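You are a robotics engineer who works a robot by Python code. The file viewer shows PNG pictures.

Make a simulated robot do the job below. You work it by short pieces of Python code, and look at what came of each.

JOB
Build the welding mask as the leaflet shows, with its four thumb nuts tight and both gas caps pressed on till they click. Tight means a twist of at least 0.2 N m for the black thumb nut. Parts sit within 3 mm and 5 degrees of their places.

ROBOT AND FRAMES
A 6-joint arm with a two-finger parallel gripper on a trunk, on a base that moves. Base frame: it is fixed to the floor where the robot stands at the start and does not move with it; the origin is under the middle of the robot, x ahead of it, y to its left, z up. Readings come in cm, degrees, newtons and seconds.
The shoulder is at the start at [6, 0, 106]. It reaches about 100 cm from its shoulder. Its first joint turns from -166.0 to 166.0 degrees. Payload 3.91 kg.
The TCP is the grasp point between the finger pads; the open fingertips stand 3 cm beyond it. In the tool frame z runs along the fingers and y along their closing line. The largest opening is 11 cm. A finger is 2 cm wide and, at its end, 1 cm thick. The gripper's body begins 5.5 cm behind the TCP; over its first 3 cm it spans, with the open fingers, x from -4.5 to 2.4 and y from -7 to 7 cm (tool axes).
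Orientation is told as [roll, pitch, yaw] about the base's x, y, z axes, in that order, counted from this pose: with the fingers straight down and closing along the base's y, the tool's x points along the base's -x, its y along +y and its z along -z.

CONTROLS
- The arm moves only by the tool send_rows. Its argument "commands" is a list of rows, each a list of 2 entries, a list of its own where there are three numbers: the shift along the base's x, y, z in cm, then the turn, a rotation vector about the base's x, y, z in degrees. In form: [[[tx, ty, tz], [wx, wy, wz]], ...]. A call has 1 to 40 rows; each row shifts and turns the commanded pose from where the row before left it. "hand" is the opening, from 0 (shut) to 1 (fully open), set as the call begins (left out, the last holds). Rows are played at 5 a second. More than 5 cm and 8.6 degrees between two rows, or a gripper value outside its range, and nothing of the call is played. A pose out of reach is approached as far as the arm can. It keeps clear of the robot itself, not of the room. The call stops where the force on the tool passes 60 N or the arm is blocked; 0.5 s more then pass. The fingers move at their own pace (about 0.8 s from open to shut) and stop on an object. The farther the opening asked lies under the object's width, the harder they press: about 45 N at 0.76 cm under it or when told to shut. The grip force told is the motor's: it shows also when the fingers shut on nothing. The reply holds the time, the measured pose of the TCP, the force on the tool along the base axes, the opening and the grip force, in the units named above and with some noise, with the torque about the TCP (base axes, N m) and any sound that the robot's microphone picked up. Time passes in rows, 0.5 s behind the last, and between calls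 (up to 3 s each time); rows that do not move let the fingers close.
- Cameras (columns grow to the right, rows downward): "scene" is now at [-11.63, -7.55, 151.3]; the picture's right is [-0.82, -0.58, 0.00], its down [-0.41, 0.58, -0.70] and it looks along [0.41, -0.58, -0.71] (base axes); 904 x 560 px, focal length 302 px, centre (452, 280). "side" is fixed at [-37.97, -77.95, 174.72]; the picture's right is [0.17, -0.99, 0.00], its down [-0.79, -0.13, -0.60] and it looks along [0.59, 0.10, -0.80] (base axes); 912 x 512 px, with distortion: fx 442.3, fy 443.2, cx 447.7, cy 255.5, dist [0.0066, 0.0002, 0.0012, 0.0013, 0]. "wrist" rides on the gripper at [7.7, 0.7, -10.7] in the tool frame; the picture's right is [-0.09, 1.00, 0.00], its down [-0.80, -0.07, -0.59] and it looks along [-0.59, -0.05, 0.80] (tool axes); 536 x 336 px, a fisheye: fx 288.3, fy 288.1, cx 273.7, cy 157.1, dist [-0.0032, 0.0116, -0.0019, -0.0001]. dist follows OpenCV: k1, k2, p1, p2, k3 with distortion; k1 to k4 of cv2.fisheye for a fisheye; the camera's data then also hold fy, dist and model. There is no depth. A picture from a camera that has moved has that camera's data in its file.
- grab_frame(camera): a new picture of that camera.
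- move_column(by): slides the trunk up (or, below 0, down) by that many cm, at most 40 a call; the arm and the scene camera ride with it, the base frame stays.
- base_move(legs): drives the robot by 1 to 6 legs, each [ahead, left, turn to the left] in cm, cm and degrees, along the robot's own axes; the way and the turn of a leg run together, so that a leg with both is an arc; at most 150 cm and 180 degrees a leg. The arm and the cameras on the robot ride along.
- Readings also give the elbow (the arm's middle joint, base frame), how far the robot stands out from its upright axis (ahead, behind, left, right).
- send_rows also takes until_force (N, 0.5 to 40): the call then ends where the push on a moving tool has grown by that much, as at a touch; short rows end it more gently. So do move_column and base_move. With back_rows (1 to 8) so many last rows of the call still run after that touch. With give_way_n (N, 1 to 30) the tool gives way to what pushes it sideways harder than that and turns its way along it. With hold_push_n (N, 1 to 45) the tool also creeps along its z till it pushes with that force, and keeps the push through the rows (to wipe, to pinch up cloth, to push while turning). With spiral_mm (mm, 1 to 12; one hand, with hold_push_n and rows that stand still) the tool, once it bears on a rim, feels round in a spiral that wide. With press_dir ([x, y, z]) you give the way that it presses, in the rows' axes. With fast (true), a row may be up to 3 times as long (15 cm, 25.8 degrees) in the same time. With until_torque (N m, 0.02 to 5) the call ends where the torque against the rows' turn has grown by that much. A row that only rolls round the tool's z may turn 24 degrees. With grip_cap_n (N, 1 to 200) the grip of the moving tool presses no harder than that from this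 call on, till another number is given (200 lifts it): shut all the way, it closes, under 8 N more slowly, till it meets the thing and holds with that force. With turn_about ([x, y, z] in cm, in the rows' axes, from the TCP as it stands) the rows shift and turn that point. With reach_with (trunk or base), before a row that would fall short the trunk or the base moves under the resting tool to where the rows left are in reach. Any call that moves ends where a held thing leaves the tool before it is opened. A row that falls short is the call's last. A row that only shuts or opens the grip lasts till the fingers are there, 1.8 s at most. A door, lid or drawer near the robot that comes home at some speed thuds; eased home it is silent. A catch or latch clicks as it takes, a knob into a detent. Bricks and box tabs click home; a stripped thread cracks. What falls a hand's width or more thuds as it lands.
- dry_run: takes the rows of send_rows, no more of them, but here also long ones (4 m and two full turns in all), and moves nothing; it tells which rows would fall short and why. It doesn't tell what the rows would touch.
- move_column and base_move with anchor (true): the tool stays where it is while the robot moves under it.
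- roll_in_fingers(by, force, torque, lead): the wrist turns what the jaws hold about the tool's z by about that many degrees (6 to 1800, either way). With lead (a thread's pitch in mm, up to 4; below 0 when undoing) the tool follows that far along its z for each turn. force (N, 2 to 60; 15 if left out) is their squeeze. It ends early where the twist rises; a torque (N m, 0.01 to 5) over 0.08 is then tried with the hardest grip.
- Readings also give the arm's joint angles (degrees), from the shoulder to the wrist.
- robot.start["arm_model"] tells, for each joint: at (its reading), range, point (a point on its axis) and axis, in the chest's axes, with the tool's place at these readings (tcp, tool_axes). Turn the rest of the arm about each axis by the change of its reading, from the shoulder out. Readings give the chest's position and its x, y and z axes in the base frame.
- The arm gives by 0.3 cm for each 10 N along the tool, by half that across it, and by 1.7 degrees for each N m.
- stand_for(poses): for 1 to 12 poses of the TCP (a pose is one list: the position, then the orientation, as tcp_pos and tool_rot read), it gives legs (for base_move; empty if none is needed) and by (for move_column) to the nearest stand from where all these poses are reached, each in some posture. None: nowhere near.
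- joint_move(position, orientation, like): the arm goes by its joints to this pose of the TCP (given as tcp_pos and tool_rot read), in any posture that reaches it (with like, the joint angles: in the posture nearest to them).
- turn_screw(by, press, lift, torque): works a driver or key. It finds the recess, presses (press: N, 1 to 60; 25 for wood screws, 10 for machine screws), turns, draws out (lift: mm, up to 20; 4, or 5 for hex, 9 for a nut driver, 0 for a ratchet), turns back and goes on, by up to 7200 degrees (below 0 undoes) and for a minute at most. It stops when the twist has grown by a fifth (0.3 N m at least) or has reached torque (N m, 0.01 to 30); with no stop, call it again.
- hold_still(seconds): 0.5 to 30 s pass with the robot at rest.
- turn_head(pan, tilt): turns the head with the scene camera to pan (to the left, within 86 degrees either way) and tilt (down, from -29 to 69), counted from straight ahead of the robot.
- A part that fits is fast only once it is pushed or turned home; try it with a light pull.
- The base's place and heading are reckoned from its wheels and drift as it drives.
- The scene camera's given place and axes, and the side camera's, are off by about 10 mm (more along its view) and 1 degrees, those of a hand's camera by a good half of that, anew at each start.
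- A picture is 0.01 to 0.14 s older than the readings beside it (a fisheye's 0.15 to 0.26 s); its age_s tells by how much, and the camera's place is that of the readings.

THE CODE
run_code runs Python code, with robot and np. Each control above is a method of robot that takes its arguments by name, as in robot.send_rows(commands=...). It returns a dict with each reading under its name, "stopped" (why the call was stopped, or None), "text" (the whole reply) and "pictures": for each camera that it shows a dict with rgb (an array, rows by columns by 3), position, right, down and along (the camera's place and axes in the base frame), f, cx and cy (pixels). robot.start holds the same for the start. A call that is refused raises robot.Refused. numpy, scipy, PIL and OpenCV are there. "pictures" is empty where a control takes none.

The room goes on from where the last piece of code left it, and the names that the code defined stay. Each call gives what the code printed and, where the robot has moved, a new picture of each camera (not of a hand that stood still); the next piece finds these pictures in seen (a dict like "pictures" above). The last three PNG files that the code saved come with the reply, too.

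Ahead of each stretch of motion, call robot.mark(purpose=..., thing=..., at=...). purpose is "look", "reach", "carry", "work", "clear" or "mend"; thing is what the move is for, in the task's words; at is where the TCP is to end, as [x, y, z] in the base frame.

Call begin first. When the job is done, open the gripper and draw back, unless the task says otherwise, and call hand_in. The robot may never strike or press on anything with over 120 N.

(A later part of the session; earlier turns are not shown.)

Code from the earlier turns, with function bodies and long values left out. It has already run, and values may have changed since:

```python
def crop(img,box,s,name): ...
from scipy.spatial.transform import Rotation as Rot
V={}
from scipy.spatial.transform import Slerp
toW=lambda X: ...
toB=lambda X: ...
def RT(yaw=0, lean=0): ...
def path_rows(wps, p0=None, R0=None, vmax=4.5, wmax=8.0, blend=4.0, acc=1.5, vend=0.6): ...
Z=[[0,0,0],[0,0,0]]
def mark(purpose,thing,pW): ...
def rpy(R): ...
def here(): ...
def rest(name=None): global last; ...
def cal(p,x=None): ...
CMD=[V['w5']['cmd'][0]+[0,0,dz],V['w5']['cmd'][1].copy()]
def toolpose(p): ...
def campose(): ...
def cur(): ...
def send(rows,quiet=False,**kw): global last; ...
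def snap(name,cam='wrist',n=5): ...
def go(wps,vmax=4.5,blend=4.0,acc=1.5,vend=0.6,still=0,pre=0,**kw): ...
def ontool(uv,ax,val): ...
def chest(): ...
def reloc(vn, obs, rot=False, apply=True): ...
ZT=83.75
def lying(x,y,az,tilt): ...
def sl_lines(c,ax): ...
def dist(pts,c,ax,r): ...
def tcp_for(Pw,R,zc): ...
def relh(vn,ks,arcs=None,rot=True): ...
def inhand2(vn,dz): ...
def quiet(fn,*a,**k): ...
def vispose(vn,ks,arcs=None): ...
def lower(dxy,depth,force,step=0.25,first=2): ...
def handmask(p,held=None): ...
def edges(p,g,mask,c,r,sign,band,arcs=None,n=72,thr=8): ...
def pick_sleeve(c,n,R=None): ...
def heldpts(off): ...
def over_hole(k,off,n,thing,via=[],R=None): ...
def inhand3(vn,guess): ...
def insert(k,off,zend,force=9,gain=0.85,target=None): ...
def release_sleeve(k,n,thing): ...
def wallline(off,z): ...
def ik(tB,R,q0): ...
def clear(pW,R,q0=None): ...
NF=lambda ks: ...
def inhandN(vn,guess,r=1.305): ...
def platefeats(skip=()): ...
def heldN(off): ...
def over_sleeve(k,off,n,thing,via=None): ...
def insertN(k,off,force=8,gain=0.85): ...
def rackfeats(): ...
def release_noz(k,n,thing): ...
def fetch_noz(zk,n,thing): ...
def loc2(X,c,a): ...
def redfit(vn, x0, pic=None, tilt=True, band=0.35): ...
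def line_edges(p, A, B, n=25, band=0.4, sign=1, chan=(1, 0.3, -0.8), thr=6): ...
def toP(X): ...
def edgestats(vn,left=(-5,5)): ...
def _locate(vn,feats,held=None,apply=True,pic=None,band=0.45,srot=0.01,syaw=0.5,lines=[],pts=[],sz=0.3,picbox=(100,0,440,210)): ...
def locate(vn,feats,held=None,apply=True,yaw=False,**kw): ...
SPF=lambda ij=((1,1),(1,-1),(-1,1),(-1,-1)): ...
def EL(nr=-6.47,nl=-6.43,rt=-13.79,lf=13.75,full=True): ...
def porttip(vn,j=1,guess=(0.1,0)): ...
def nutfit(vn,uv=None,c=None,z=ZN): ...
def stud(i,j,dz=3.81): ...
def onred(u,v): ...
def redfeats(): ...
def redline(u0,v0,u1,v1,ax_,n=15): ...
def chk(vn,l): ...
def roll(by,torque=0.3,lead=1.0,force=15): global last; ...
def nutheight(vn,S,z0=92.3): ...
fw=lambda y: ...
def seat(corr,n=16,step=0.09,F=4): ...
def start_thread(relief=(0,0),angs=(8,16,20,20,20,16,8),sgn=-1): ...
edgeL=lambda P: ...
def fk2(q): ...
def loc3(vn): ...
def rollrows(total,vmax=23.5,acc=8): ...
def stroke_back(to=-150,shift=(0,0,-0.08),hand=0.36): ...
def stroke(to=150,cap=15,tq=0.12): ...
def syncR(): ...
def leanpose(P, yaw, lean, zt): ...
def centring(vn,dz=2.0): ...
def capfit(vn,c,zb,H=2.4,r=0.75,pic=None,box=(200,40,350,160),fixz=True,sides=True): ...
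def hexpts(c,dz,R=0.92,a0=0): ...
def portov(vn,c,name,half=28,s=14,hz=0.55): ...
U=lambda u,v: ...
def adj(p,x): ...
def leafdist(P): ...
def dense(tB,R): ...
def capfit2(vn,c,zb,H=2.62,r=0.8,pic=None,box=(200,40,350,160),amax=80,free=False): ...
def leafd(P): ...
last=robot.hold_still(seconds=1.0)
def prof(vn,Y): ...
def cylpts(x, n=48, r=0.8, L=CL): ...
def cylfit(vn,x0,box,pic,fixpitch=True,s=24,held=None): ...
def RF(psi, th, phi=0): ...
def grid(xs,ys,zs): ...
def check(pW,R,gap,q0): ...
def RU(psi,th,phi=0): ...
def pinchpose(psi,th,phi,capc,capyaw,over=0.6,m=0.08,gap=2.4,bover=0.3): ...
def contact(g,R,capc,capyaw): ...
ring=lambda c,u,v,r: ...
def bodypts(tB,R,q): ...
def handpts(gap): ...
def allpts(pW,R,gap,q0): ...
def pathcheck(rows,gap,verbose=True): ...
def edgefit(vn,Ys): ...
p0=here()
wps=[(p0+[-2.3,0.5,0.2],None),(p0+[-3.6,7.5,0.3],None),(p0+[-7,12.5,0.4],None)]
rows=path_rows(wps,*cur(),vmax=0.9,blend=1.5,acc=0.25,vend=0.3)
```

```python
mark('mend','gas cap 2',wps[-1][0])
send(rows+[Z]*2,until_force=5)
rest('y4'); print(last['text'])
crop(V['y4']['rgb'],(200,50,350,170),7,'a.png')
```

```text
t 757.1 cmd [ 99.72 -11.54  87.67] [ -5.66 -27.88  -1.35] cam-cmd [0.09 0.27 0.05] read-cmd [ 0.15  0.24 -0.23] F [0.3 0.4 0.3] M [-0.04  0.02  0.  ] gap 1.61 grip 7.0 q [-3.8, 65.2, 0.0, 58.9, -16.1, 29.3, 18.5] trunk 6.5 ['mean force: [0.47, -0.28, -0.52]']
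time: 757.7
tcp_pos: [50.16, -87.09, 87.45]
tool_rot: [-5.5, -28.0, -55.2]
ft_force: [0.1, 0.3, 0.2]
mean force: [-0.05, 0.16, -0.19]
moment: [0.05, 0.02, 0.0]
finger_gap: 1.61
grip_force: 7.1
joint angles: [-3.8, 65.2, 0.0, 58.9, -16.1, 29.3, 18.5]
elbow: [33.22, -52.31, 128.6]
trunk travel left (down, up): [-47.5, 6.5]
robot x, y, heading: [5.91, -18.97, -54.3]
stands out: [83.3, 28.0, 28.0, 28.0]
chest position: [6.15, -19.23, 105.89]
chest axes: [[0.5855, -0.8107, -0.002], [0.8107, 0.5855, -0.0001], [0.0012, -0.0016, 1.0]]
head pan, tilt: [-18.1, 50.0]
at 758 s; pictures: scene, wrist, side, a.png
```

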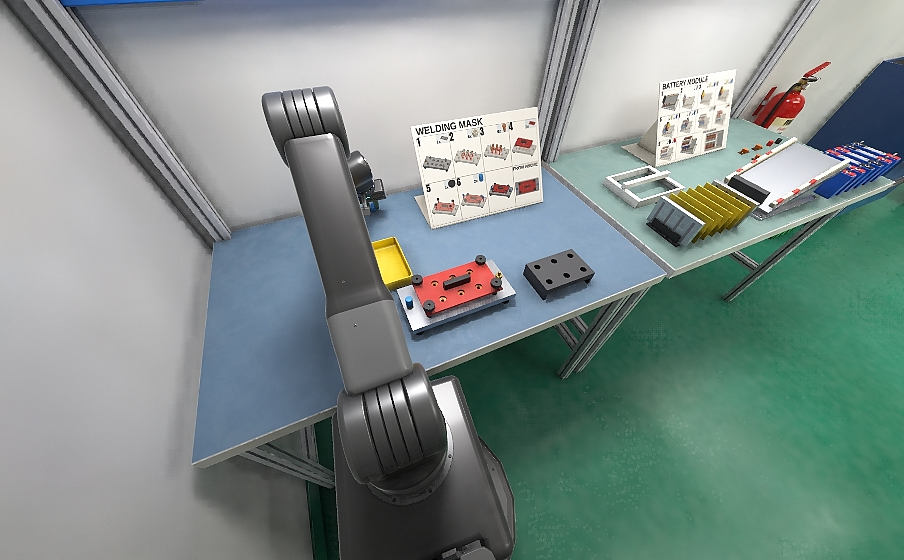

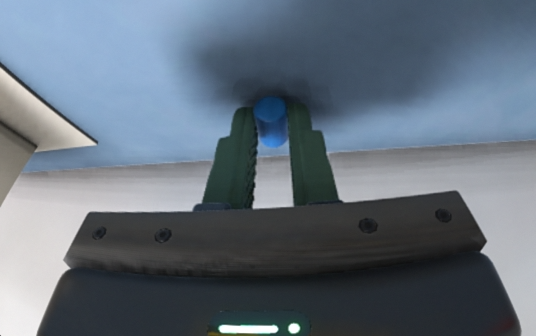

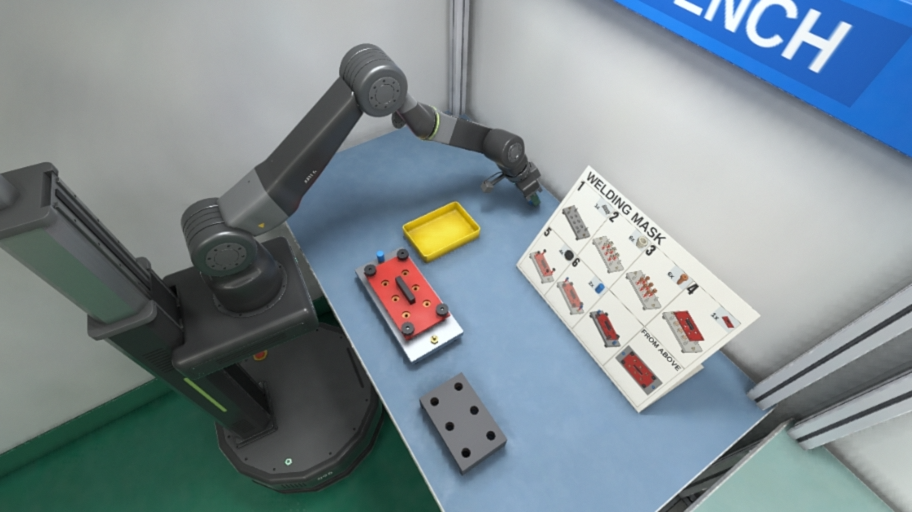

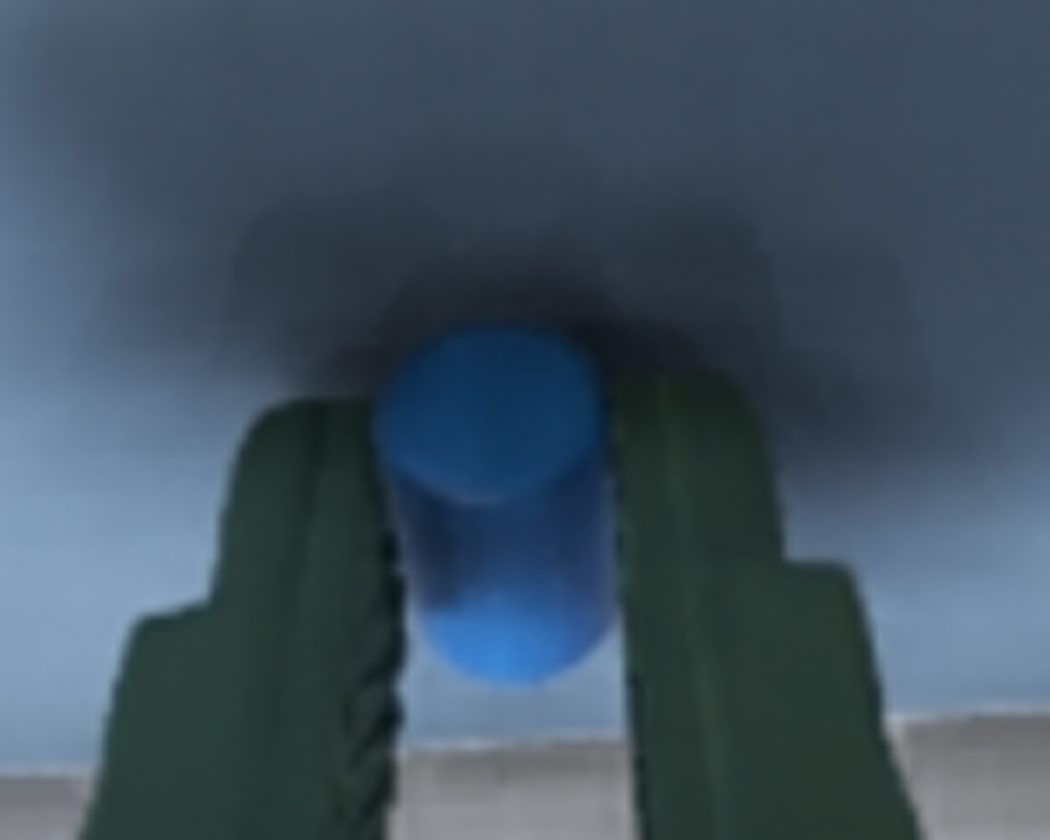

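```python
x=cylfit('y3',[107.2,-24.3,-4,0],(252,88,290,152),'a.png',s=12)
p3=cal(V['y3']); c3=V['y3']['cmd']
print(toW(c3[0]), rpy(c3[1]))
```

```text
fit [106.99 -24.29  -5.97   0.  ] 190.98 near end from edge -1.8406701342894962
[106.72 -24.04  87.27] [ -5.66 -27.88  -1.35]
at 758 s; pictures: a.png
```

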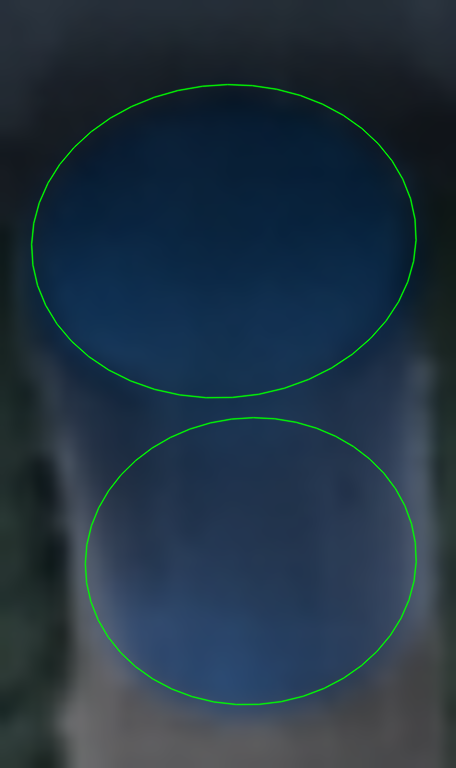

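```python
t3,R3=toolpose(V['y3'])
ct=R3.T@(toB(np.array([107.06,-24.29,ZT+0.8]))-t3); at=R3.T@toB(fw(-4.5))
print('closed end in tool',ct,'axis',at, 'angle',np.degrees(np.arccos(at[2])))
at[1]=0; at/=np.linalg.norm(at); LEAN=np.degrees(np.arccos(at[2])); print(LEAN, at)
cb=ct+2.7*at; print('open end in tool',cb)
# tool orientation with cap axis straight down: RT(yaw,lean) ; lean sign?
for L_ in (LEAN,-LEAN): print(L_, toW(RT(95,L_)@at), toW(RT(95,L_)[:,2]), toW(RT(95,L_)[:,0]))
```

```text
closed end in tool [0.96 0.01 2.58] axis [-0.88 -0.01  0.47] angle 61.95757432874152
61.956421030781165 [-0.88  0.    0.47]
open end in tool [-1.42  0.01  3.85]
61.956421030781165 [-0.07  0.83  0.56] [-0.08  0.88 -0.47] [ 0.04 -0.47 -0.88]
-61.956421030781165 [-0.  0. -1.] [ 0.08 -0.88 -0.47] [ 0.04 -0.47  0.88]
at 758 s; pictures: none, as the robot has not moved
```

```python
TRAY=dict(x=(63.5,81),y=(-18,-6),z=87.4)
def trayd(P):
    d=np.c_[np.maximum(np.maximum(TRAY['x'][0]-P[:,0],P[:,0]-TRAY['x'][1]),0),np.maximum(np.maximum(TRAY['y'][0]-P[:,1],P[:,1]-TRAY['y'][1]),0),np.maximum(P[:,2]-TRAY['z'],0)]
    return np.linalg.norm(d,axis=1).min()
def standpose(xy,yaw,h=0):
    Rr=RT(yaw,-LEAN); return np.array([xy[0],xy[1],ZT+h])-toW(Rr@cb),Rr
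def evalpath(rows,gap=1.6):
    t,Rr=cur(); q=last['joint angles']; out=[]
    for r_ in rows:
        t=t+np.array(r_[0]); Rr=Rot.from_rotvec(np.radians(r_[1])).as_matrix()@Rr
        q,e,P=allpts(toW(t),Rr,gap,q); A=np.vstack(list(P.values()))
        out.append(np.r_[q,e,leafd(A),(106.55-0.094*A[:,1]-A[:,0]).min(),(34.5+0.094*(A[:,0]-65.5)-A[:,1]).min(),np.vstack([v for k,v in P.items() if k!='fing'])[:,2].min()-ZT,trayd(A),toW(t+Rr@cb)[2]-ZT])
    return np.array(out)
np.set_printoptions(linewidth=200)
for xy in [(88,-8),(85,-2),(78,0),(72,0)]:
  for yaw in (60,75,95):
    pW,Rr=standpose(xy,yaw,1.5)
    rws=path_rows([(pW,Rr)],*cur(),vmax=4,acc=4,vend=4)
    o=evalpath(rws); print(xy,yaw,'q',np.round(o[-1,:7]).astype(int),'maxe',o[:,7].max().round(2),'leaf,back,left,z,tray,capz',o[:,8:].min(0).round(1))
```

```text
(88, -8) 60 q [-17  87   0  27 -41 113 -43] maxe 0.0 leaf,back,left,z,tray,capz [10.1  1.8 17.2  2.9  5.3  0.3]
(88, -8) 75 q [-19  80   0  45 -48  98 -44] maxe 0.0 leaf,back,left,z,tray,capz [10.2  5.1 15.6  2.9  5.3  0.4]
(88, -8) 95 q [-21  72   0  65 -60  79 -42] maxe 0.0 leaf,back,left,z,tray,capz [10.1  6.1 16.5  2.9  4.6  0.5]
(85, -2) 60 q [-22  84   0  32 -37 114 -37] maxe 0.0 leaf,back,left,z,tray,capz [10.5  3.7 10.7  2.9  4.8  0.3]
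(85, -2) 75 q [-25  78   0  48 -44 100 -39] maxe 0.0 leaf,back,left,z,tray,capz [10.6  6.2  9.2  2.9  4.5  0.4]
(85, -2) 95 q [-27  71   0  67 -56  82 -39] maxe 0.0 leaf,back,left,z,tray,capz [10.5  6.3 10.2  2.9  4.2  0.5]
(78, 0) 60 q [-26  76   0  52 -31 107 -28] maxe 0.0 leaf,back,left,z,tray,capz [10.6  6.5  8.   2.9  2.9  0.3]
(78, 0) 75 q [-30  72   0  63 -40  96 -31] maxe 0.0 leaf,back,left,z,tray,capz [10.7  6.7  6.7  2.9  3.   0.4]
(78, 0) 95 q [-32  67   0  79 -53  81 -31] maxe 0.0 leaf,back,left,z,tray,capz [10.6  6.7  8.   2.9  2.7  0.5]
(72, 0) 60 q [-29  70   0  66 -28 100 -22] maxe 0.0 leaf,back,left,z,tray,capz [10.6  7.   7.5  2.9  1.1  0.3]
(72, 0) 75 q [-33  67   0  75 -37  91 -24] maxe 0.0 leaf,back,left,z,tray,capz [10.6  7.1  6.4  2.9  1.1  0.4]
(72, 0) 95 q [-36  63   0  89 -51  78 -24] maxe 0.0 leaf,back,left,z,tray,capz [10.5  7.1  8.   2.9  1.   0.5]
at 758 s; pictures: none, as the robot has not moved
```

```python
SP=(89.5,-7.0); SY=95.4
pW,Rs=standpose(SP,SY,1.0)
p0=here(); Rm=Slerp([0,1],Rot.from_matrix(np.array([CMD[1],Rs])))([0.55]).as_matrix()[0]
mid=0.45*p0+0.55*pW+[0,0,1.5]
rws=path_rows([(mid,Rm),(pW,Rs)],*cur(),vmax=2.0,wmax=6.5,blend=3,acc=0.5,vend=0.3)
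o=evalpath(rws); print(len(rws)); print(o.round(1))
mark('mend','gas cap 2',pW)
if o[:,7].max()<0.05 and o[:,8:13].min()>2 and o[:,13].min()>0.3:
    send(rws+[Z]*2); rest('y5'); print(last['text'])
    crop(V['y5']['rgb'],(200,50,350,170),7,'a.png')
```

```text
23
[[ -3.8  65.5   0.   58.1 -16.   30.8  16.8   0.    9.8   5.4  34.2   6.7   6.2   1.2]
 [ -4.2  65.5   0.   57.6 -16.6  33.   14.9   0.   10.    5.7  33.8   6.7   6.2   1.2]
 [ -4.8  65.6   0.   56.9 -17.5  36.3  12.1   0.   10.3   6.1  33.3   6.7   6.2   1.2]
 [ -5.6  65.7   0.   55.9 -18.9  40.6   8.5   0.   10.8   6.3  32.6   6.7   6.5   1.2]
 [ -6.4  66.    0.   55.  -20.4  44.7   5.    0.   11.4   6.3  31.6   6.7   7.    1.2]
 [ -7.3  66.3   0.   54.1 -22.1  48.6   1.6   0.   11.9   6.3  30.5   6.8   7.6   1.2]
 [ -8.3  66.7   0.   53.3 -24.   52.4  -1.7   0.   12.6   6.4  29.3   6.9   8.3   1.2]
 [ -9.2  67.2   0.   52.6 -25.9  55.9  -5.    0.   13.3   6.6  28.1   7.    9.    1.3]
 [-10.2  67.7   0.   52.1 -27.9  59.2  -8.3   0.   14.1   6.7  26.8   6.7   9.6   1.3]
 [-11.2  68.2   0.   51.7 -30.1  62.3 -11.6   0.   15.    6.5  25.6   6.4   9.1   1.4]
 [-12.1  68.8   0.   51.5 -32.4  65.1 -14.8   0.   16.    6.4  24.4   6.1   8.5   1.4]
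 [-13.1  69.4   0.   51.5 -34.7  67.7 -17.9   0.   17.1   6.4  23.2   5.8   8.1   1.4]
 [-14.1  70.    0.   51.7 -37.2  70.  -21.    0.   18.1   6.4  22.    5.5   7.6   1.4]
 [-15.1  70.6   0.   52.1 -39.7  72.  -24.1   0.   18.3   6.5  20.9   5.2   7.3   1.4]
 [-16.1  71.2   0.   52.8 -42.3  73.8 -27.1   0.   18.4   6.7  19.8   5.    7.    1.3]
 [-17.   71.8   0.   53.6 -45.   75.3 -30.    0.   18.7   7.   18.8   4.7   6.8   1.3]
 [-17.9  72.4   0.   54.6 -47.8  76.6 -32.8   0.   18.9   7.4  18.    4.2   6.6   1.2]
 [-18.8  72.9   0.   55.9 -50.6  77.8 -35.5   0.   19.2   8.   17.2   3.7   6.6   1.1]
 [-19.7  73.4   0.   57.3 -53.5  78.8 -38.2   0.   19.3   8.7  16.5   3.2   6.5   1.1]
 [-20.4  73.8   0.   58.8 -56.1  79.5 -40.6   0.   19.5   9.4  16.    2.8   6.4   1. ]
 [-20.9  74.    0.   59.9 -58.1  80.  -42.2   0.   19.6  10.   15.7   2.6   6.4   1. ]
 [-21.2  74.2   0.   60.6 -59.3  80.2 -43.2   0.   19.7  10.4  15.6   2.4   6.3   1. ]
 [-21.3  74.2   0.   60.9 -59.7  80.3 -43.6   0.   19.8  10.6  15.5   2.4   6.3   1. ]]
t 763.3 cmd [89.25 -4.28 87.81] [ 0.   61.96 95.4 ] cam-cmd [-0.01  0.16  0.06] read-cmd [-0.03  0.1  -0.16] F [0. 0. 0.] M [ 0.01  0.02 -0.02] gap 1.61 grip 6.7 q [-21.4, 74.0, 0.0, 61.6, -60.0, 80.1, -43.1] trunk 6.5 ['mean force: [-0.04, -0.14, 0.07]']
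time: 763.8
tcp_pos: [49.58, -74.29, 87.66]
tool_rot: [-0.2, 62.2, 41.7]
ft_force: [0.2, -0.4, -0.5]
mean force: [0.29, 0.39, 0.19]
moment: [-0.01, 0.01, 0.01]
finger_gap: 1.61
grip_force: 7.2
joint angles: [-21.4, 73.9, 0.0, 61.6, -60.0, 80.1, -43.1]
elbow: [43.23, -45.33, 122.55]
trunk travel left (down, up): [-47.5, 6.5]
robot x, y, heading: [5.91, -18.97, -54.3]
stands out: [75.6, 28.0, 28.0, 28.0]
chest position: [6.21, -18.98, 106.0]
chest axes: [[0.5855, -0.8107, -0.0019], [0.8107, 0.5855, -0.0008], [0.0018, -0.0011, 1.0]]
head pan, tilt: [-18.1, 50.0]
at 764 s; pictures: scene, wrist, side, a.png
```

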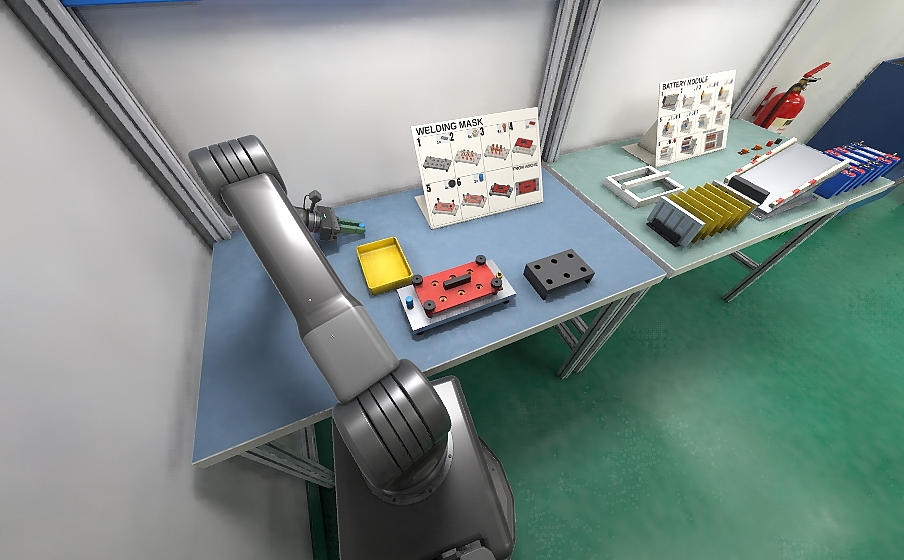

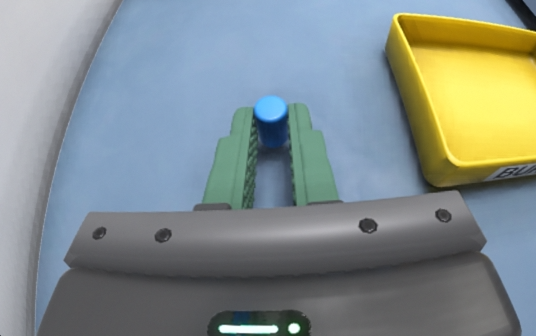

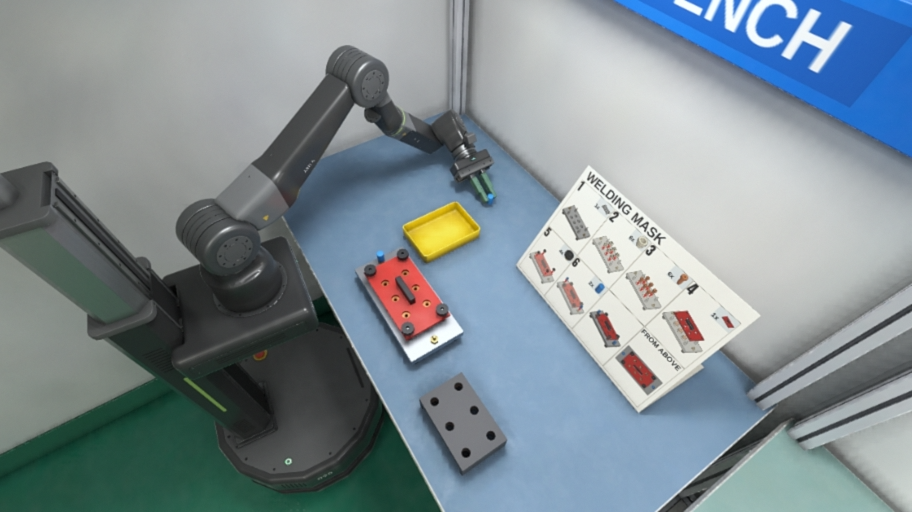

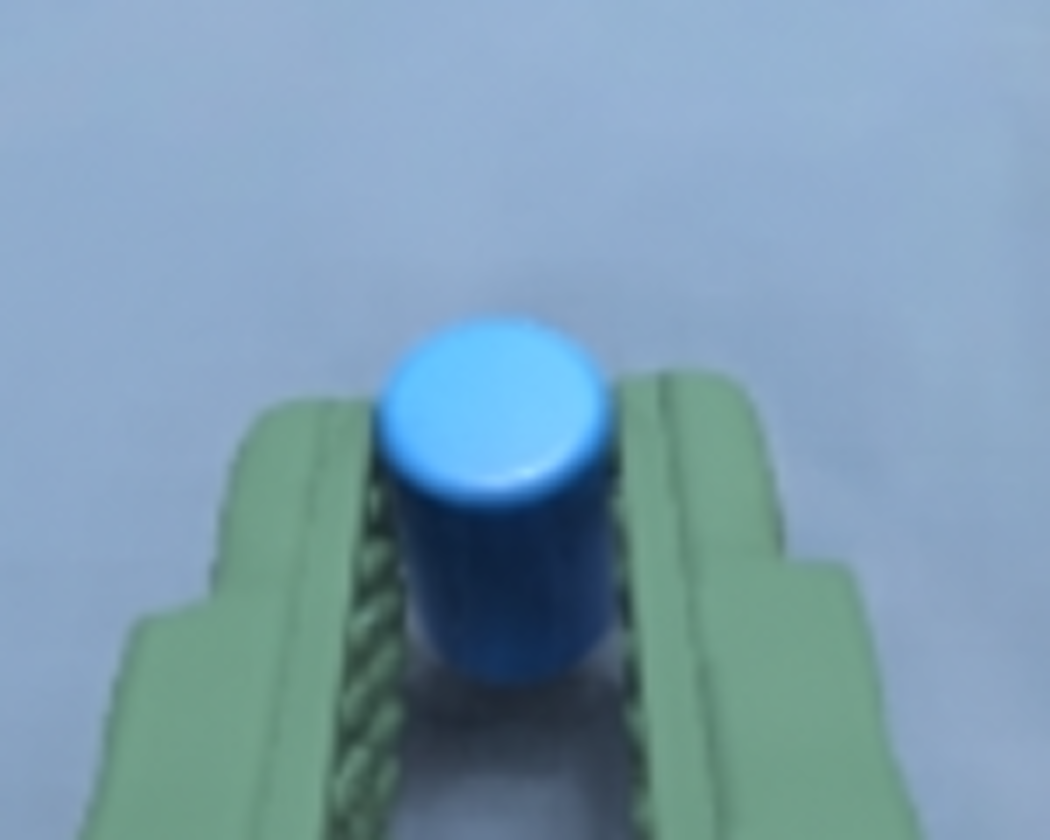

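```python
mark('mend','gas cap 2',here()-[0,0,1.0])
send([[[0,0,-0.25],[0,0,0]]]*2+[[[0,0,-0.1],[0,0,0]]]*9,until_force=2)
print(last['text'])
rest('y6'); print(last['mean force'], here())
crop(V['y6']['rgb'],(200,50,350,170),7,'a.png')
```

```text
t 766.4 cmd [89.25 -4.28 86.59] [ 0.   61.96 95.4 ] cam-cmd [0.02 0.31 0.02] read-cmd [-0.08  0.22 -0.1 ] F [0.66 0.39 1.  ] M [ 0.   -0.01 -0.01] gap 1.61 grip 6.9 q [-21.5, 75.1, 0.0, 61.1, -60.0, 79.8, -42.5] trunk 6.5 ["stopped in row 10: the force on the tool changed by as much as was asked; the commanded pose now lies on the row's line, as far along as the tool got"]
time: 766.4
tcp_pos: [49.65, -74.18, 86.49]
tool_rot: [-0.2, 62.2, 41.7]
ft_force: [0.7, -0.3, 1.0]
moment: [-0.01, -0.01, -0.01]
finger_gap: 1.61
grip_force: 6.9
joint angles: [-21.5, 75.1, 0.0, 61.1, -60.0, 79.8, -42.5]
elbow: [43.38, -45.64, 121.71]
joints allow a turn about the tool's z of: [210.0, -130.0]
trunk travel left (down, up): [-47.5, 6.5]
robot x, y, heading: [5.91, -18.97, -54.3]
stands out: [75.6, 28.0, 28.0, 28.0]
chest position: [6.21, -18.98, 106.0]
chest axes: [[0.5855, -0.8107, -0.0019], [0.8107, 0.5855, -0.0008], [0.0018, -0.0011, 1.0]]
head pan, tilt: [-18.1, 50.0]
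stopped in row 10: the force on the tool changed by as much as was asked; the commanded pose now lies on the row's line, as far along as the tool got
[-0.5, 0.24, -0.2] [89.25 -4.28 86.59]
at 767 s; pictures: scene, wrist, side, a.png
```

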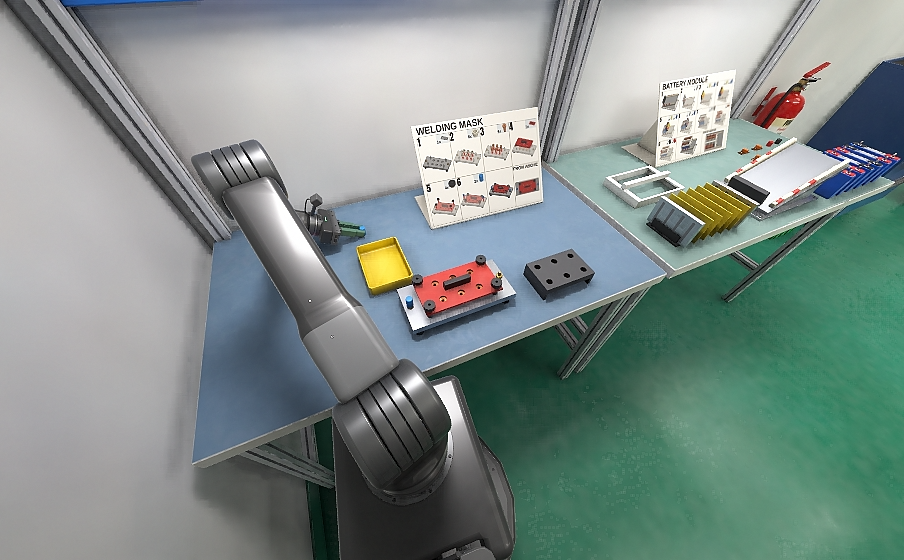

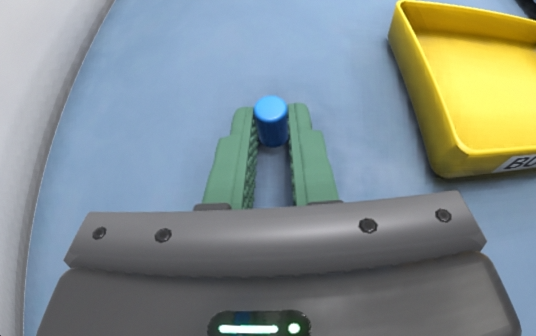

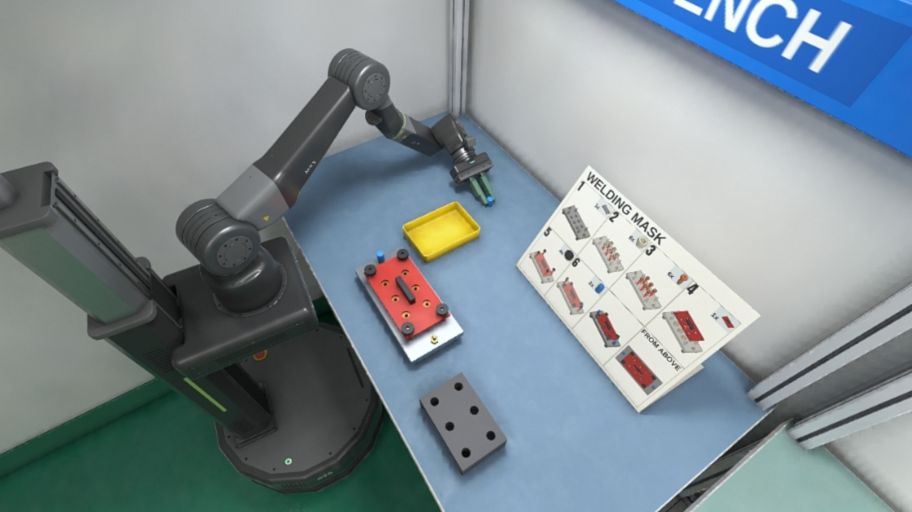

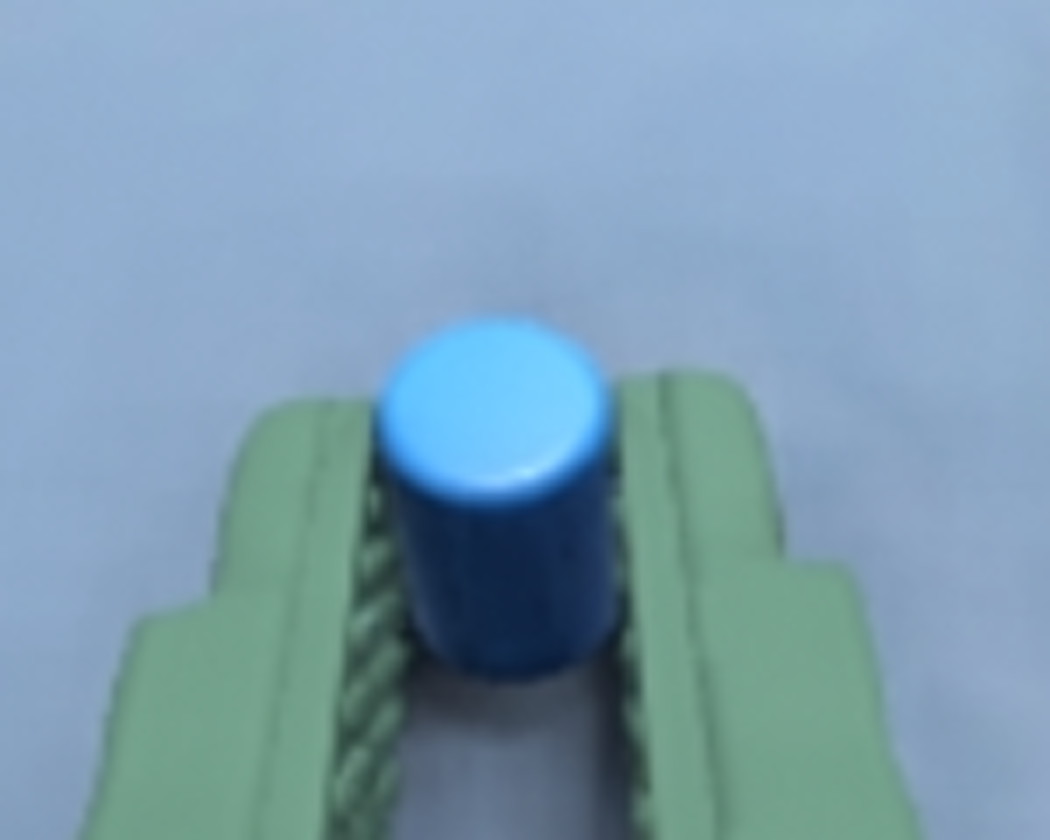

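```python
mark('mend','gas cap 2',here())
send([Z]*3,hand=0.3); snap('y7'); print(last['text'])
crop(V['y7']['rgb'],(200,50,350,170),7,'a.png')
tp,bt=capfit2('y7',[89.5,-6.75,0],ZT,pic='b.png',box=(230,80,320,165))
```

```text
t 767.9 cmd [89.25 -4.28 86.59] [ 0.   61.96 95.4 ] cam-cmd [-0.03  0.15  0.06] read-cmd [ 0.07  0.33 -0.07] F [-0.14 -0.52 -0.1 ] M [-0.02  0.    0.01] gap 3.33 grip 0.1 q [-21.4, 75.2, 0.0, 60.9, -60.0, 79.9, -42.6] trunk 6.5 ['mean force: [-0.37, -0.21, 0.28]']
time: 767.9
tcp_pos: [49.83, -74.24, 86.52]
tool_rot: [-0.1, 62.2, 41.8]
ft_force: [-0.5, -0.2, -0.1]
mean force: [-0.37, -0.21, 0.28]
moment: [-0.01, 0.02, 0.01]
finger_gap: 3.33
grip_force: 0.1
joint angles: [-21.4, 75.2, 0.0, 60.9, -60.0, 79.9, -42.6]
elbow: [43.31, -45.53, 121.69]
joints allow a turn about the tool's z of: [210.0, -130.0]
trunk travel left (down, up): [-47.5, 6.5]
robot x, y, heading: [5.91, -18.97, -54.3]
stands out: [75.6, 28.0, 28.0, 28.0]
chest position: [6.21, -18.98, 106.0]
chest axes: [[0.5855, -0.8107, -0.0019], [0.8107, 0.5855, -0.0008], [0.0018, -0.0011, 1.0]]
head pan, tilt: [-18.1, 50.0]
  top [89.51 -6.8  86.37] 0.005209072093891931 64 bottom [89.57 -6.86 83.75] 0.004878022720219588 58
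at 768 s; pictures: scene, wrist, side, a.png, b.png
```

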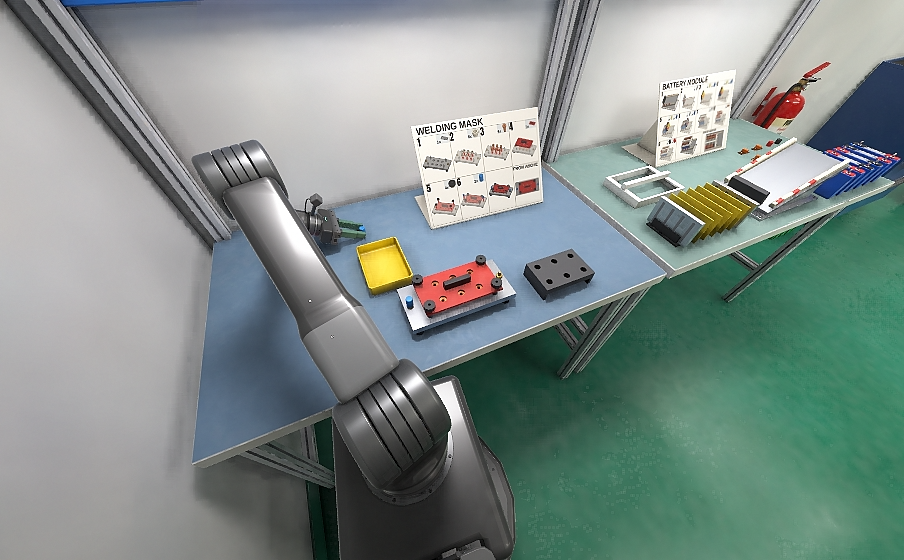

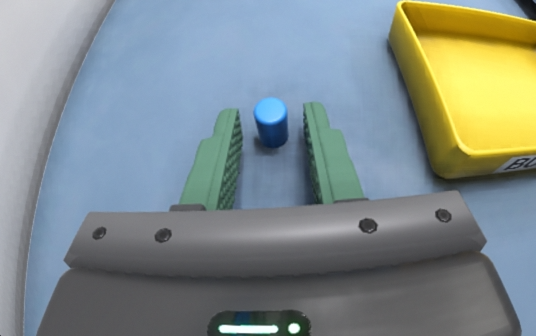

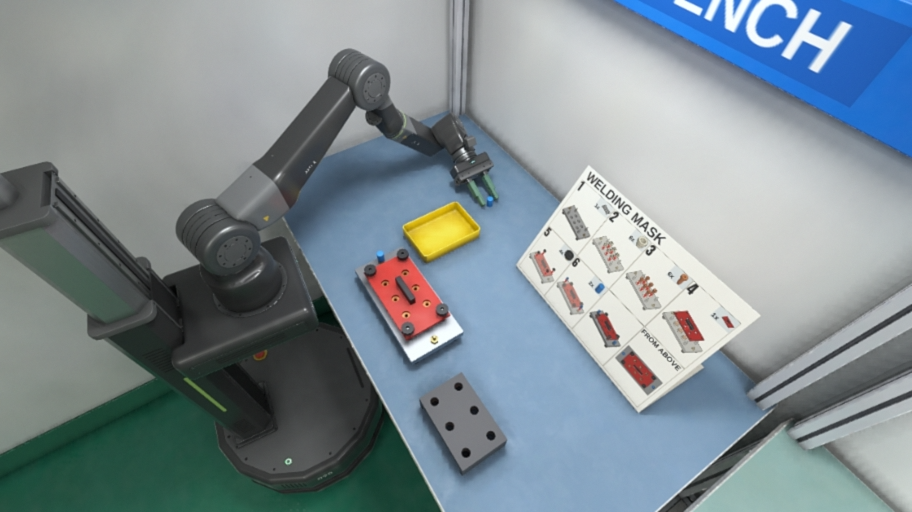

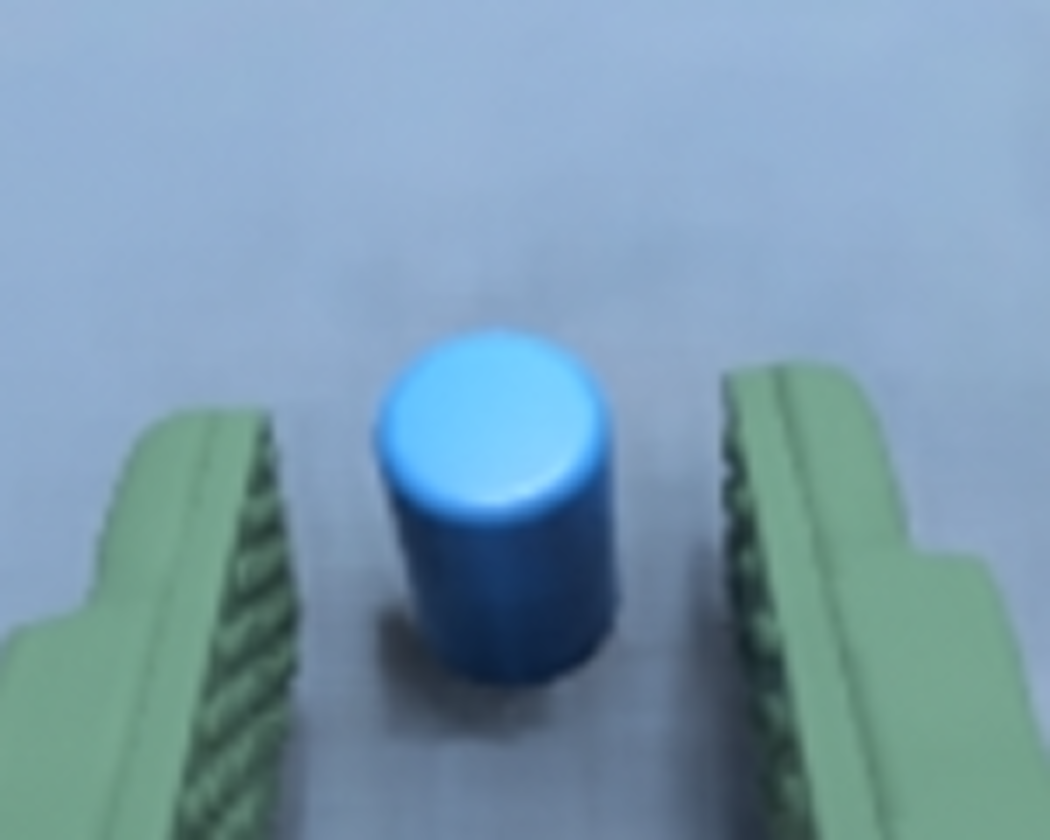

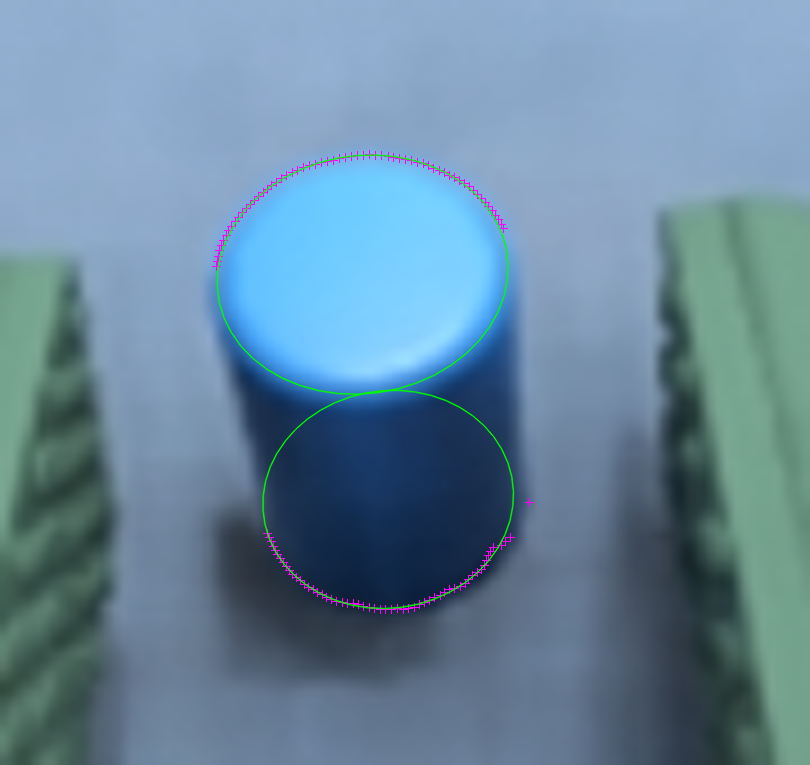

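```python
c2=np.array([89.53,-6.9,0]); Rv=RT(SY,0)
pv=c2-0.16*fw(SY)+[0,0,88.9]
p0=here(); Rm=RT(SY,-LEAN/2); mid=(p0+pv)/2+[0,0.3,0.6]
rws=path_rows([(mid,Rm),(pv,Rv)],*cur(),vmax=2.0,wmax=7.5,blend=1.5,acc=0.7,vend=0.4)
o=evalpath(rws,3.3); print(o.round(1)[:,:13])
t,Rr=cur()
for r_ in rws:
    t=t+np.array(r_[0]); Rr=Rot.from_rotvec(np.radians(r_[1])).as_matrix()@Rr; print(round(toW(t+handpts(3.3)['fing']@Rr.T)[:,2].min()-ZT,2),end=' ')
mark('mend','gas cap 2',pv)
send(rws+[Z]*2); rest('y8')
tp,bt=capfit2('y8',[89.5,-6.85,0],ZT,pic='b.png',box=(230,50,320,150))
print(toW(toolpose(V['y8'])[0]))
```

```text
[[-21.   74.4   0.   61.  -58.2  78.2 -43.8   0.   19.7  10.6  15.8   1.6   5.3]
 [-20.3  72.4   0.   61.8 -54.8  74.9 -45.9   0.   19.6  10.6  16.4   2.5   5.4]
 [-19.2  69.7   0.   62.7 -49.4  70.6 -49.6   0.   19.5  10.5  17.4   3.7   5.4]
 [-17.8  67.3   0.   63.1 -43.5  66.7 -54.1   0.   19.5  10.5  18.7   5.    5.4]
 [-16.2  65.3   0.   63.1 -36.9  63.6 -59.4   0.   18.2  10.5  20.4   6.2   5.4]
 [-14.3  63.7   0.   62.7 -29.7  61.2 -65.3   0.   16.3  10.5  22.4   7.2   5.4]
 [-12.3  62.5   0.   61.8 -21.9  59.8 -71.9   0.   14.4  10.5  24.8   8.2   5.4]
 [-10.   61.7   0.   60.5 -13.7  59.4 -78.8   0.   12.5  10.5  27.7   9.1   5.4]
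 [ -7.8  61.3   0.   59.   -6.2  60.  -85.    0.   11.   10.5  30.6   9.8   5.4]
 [ -6.4  61.2   0.   58.   -1.7  60.8 -88.7   0.   10.1  10.5  32.6  10.2   5.5]
 [ -5.9  61.2   0.   57.6  -0.   61.1 -90.1   0.    9.8  10.5  33.3  10.3   5.5]]
0.29 0.38 0.55 0.76 0.96 1.12 1.27 1.43 1.61 1.75 1.8 t 770.6 cmd [89.55 -7.06 88.9 ] [-0.   0.  95.4] cam-cmd [ 0.08  0.16 -0.03] read-cmd [-0.04  0.26 -0.14] F [0.46 0.28 0.2 ] M [0.05 0.05 0.01] gap 3.33 grip 0.1 q [-6.0, 61.1, 0.0, 57.8, -0.1, 61.3, -90.0] trunk 6.5 ['mean force: [-0.19, 0.06, -0.14]']
  top [89.48 -6.54 86.37] 0.004881665089201737 64 bottom [89.47 -6.49 83.75] 0.00694968939864371 64
[89.55 -7.06 88.9 ]
at 771 s; pictures: scene, wrist, side, b.png
```

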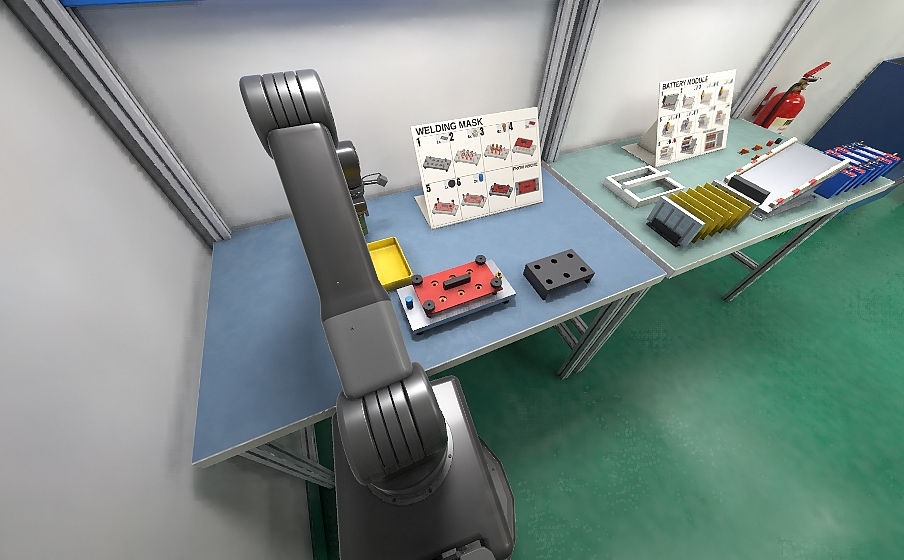

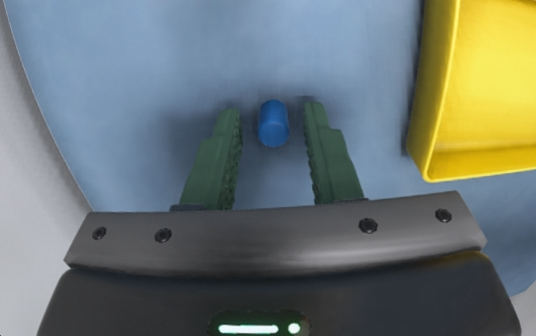

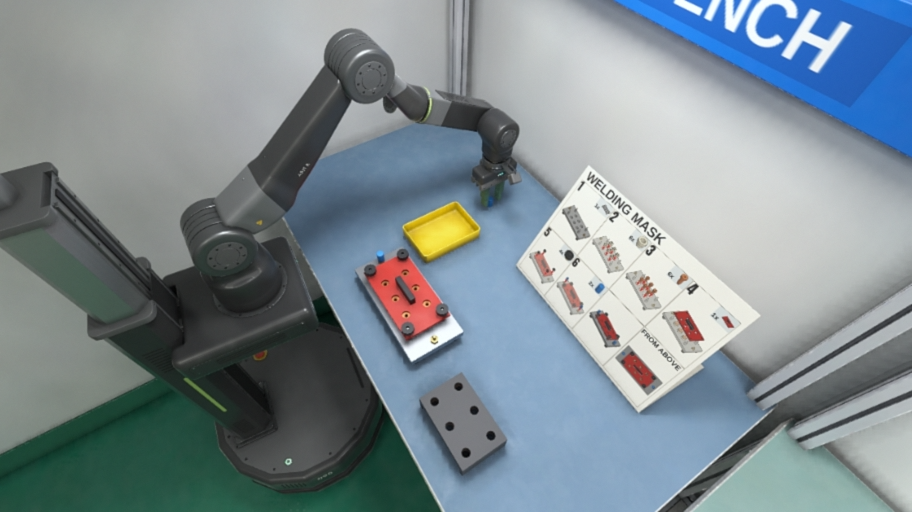

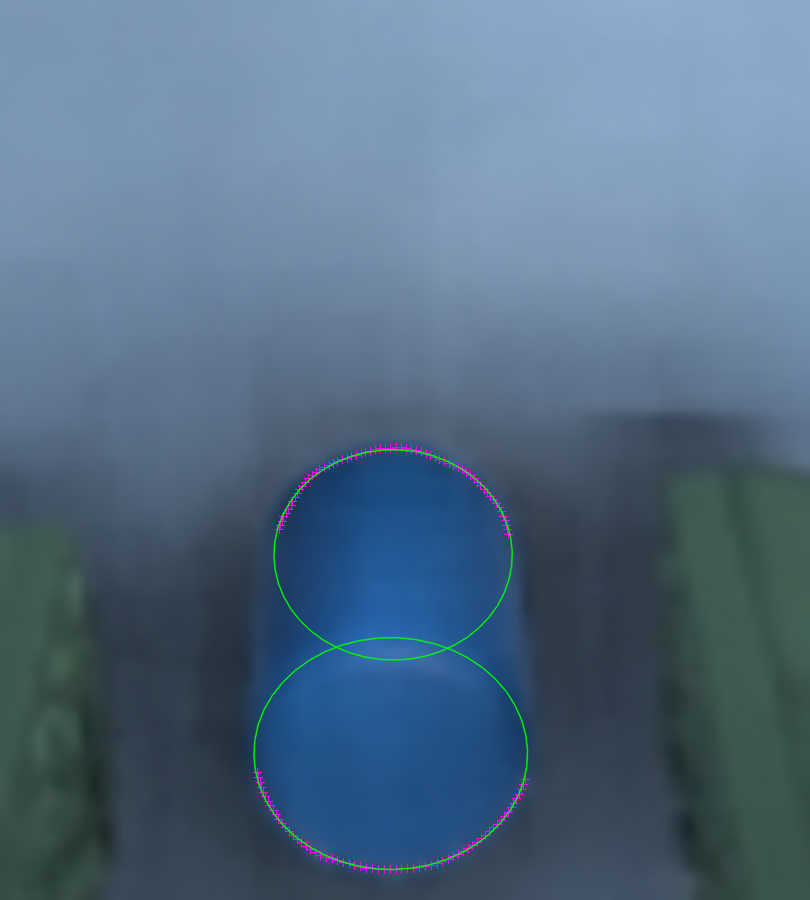

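```python
pg=np.array([89.49,-6.55,87.9])-0.16*fw(SY)
mark('mend','gas cap 2',pg)
go([(pg,Rv)],vmax=0.5,acc=0.4,vend=0.3,still=2,until_force=4); rest('y9')
tp,bt=capfit2('y9',[89.5,-6.55,0],ZT,pic='b.png',box=(230,80,320,170))
t9,R9=toolpose(V['y9']); print(toW(t9), 'cap in tool', R9.T@(toB(tp)-t9), R9.T@(toB(bt)-t9))
```

```text
t 772.3 cmd [89.51 -6.71 87.9 ] [ 0.   0.  95.4] cam-cmd [-0.09  0.18  0.03] read-cmd [-0.1   0.18  0.03] F [-0.24  0.18  0.2 ] M [-0.02  0.    0.02] gap 3.33 grip 0.1 q [-6.3, 61.7, 0.0, 58.3, -0.2, 60.2, -89.7] trunk 6.5 ['mean force: [0.16, 0.11, 0.09]']
  top [89.6  -6.56 86.37] 0.004711351688808707 64 bottom [89.59 -6.49 83.75] 0.007996618961906232 64
[89.51 -6.71 87.9 ] cap in tool [-0.14 -0.11  1.53] [-0.21 -0.11  4.15]
at 773 s; pictures: scene, wrist, side, b.png
```

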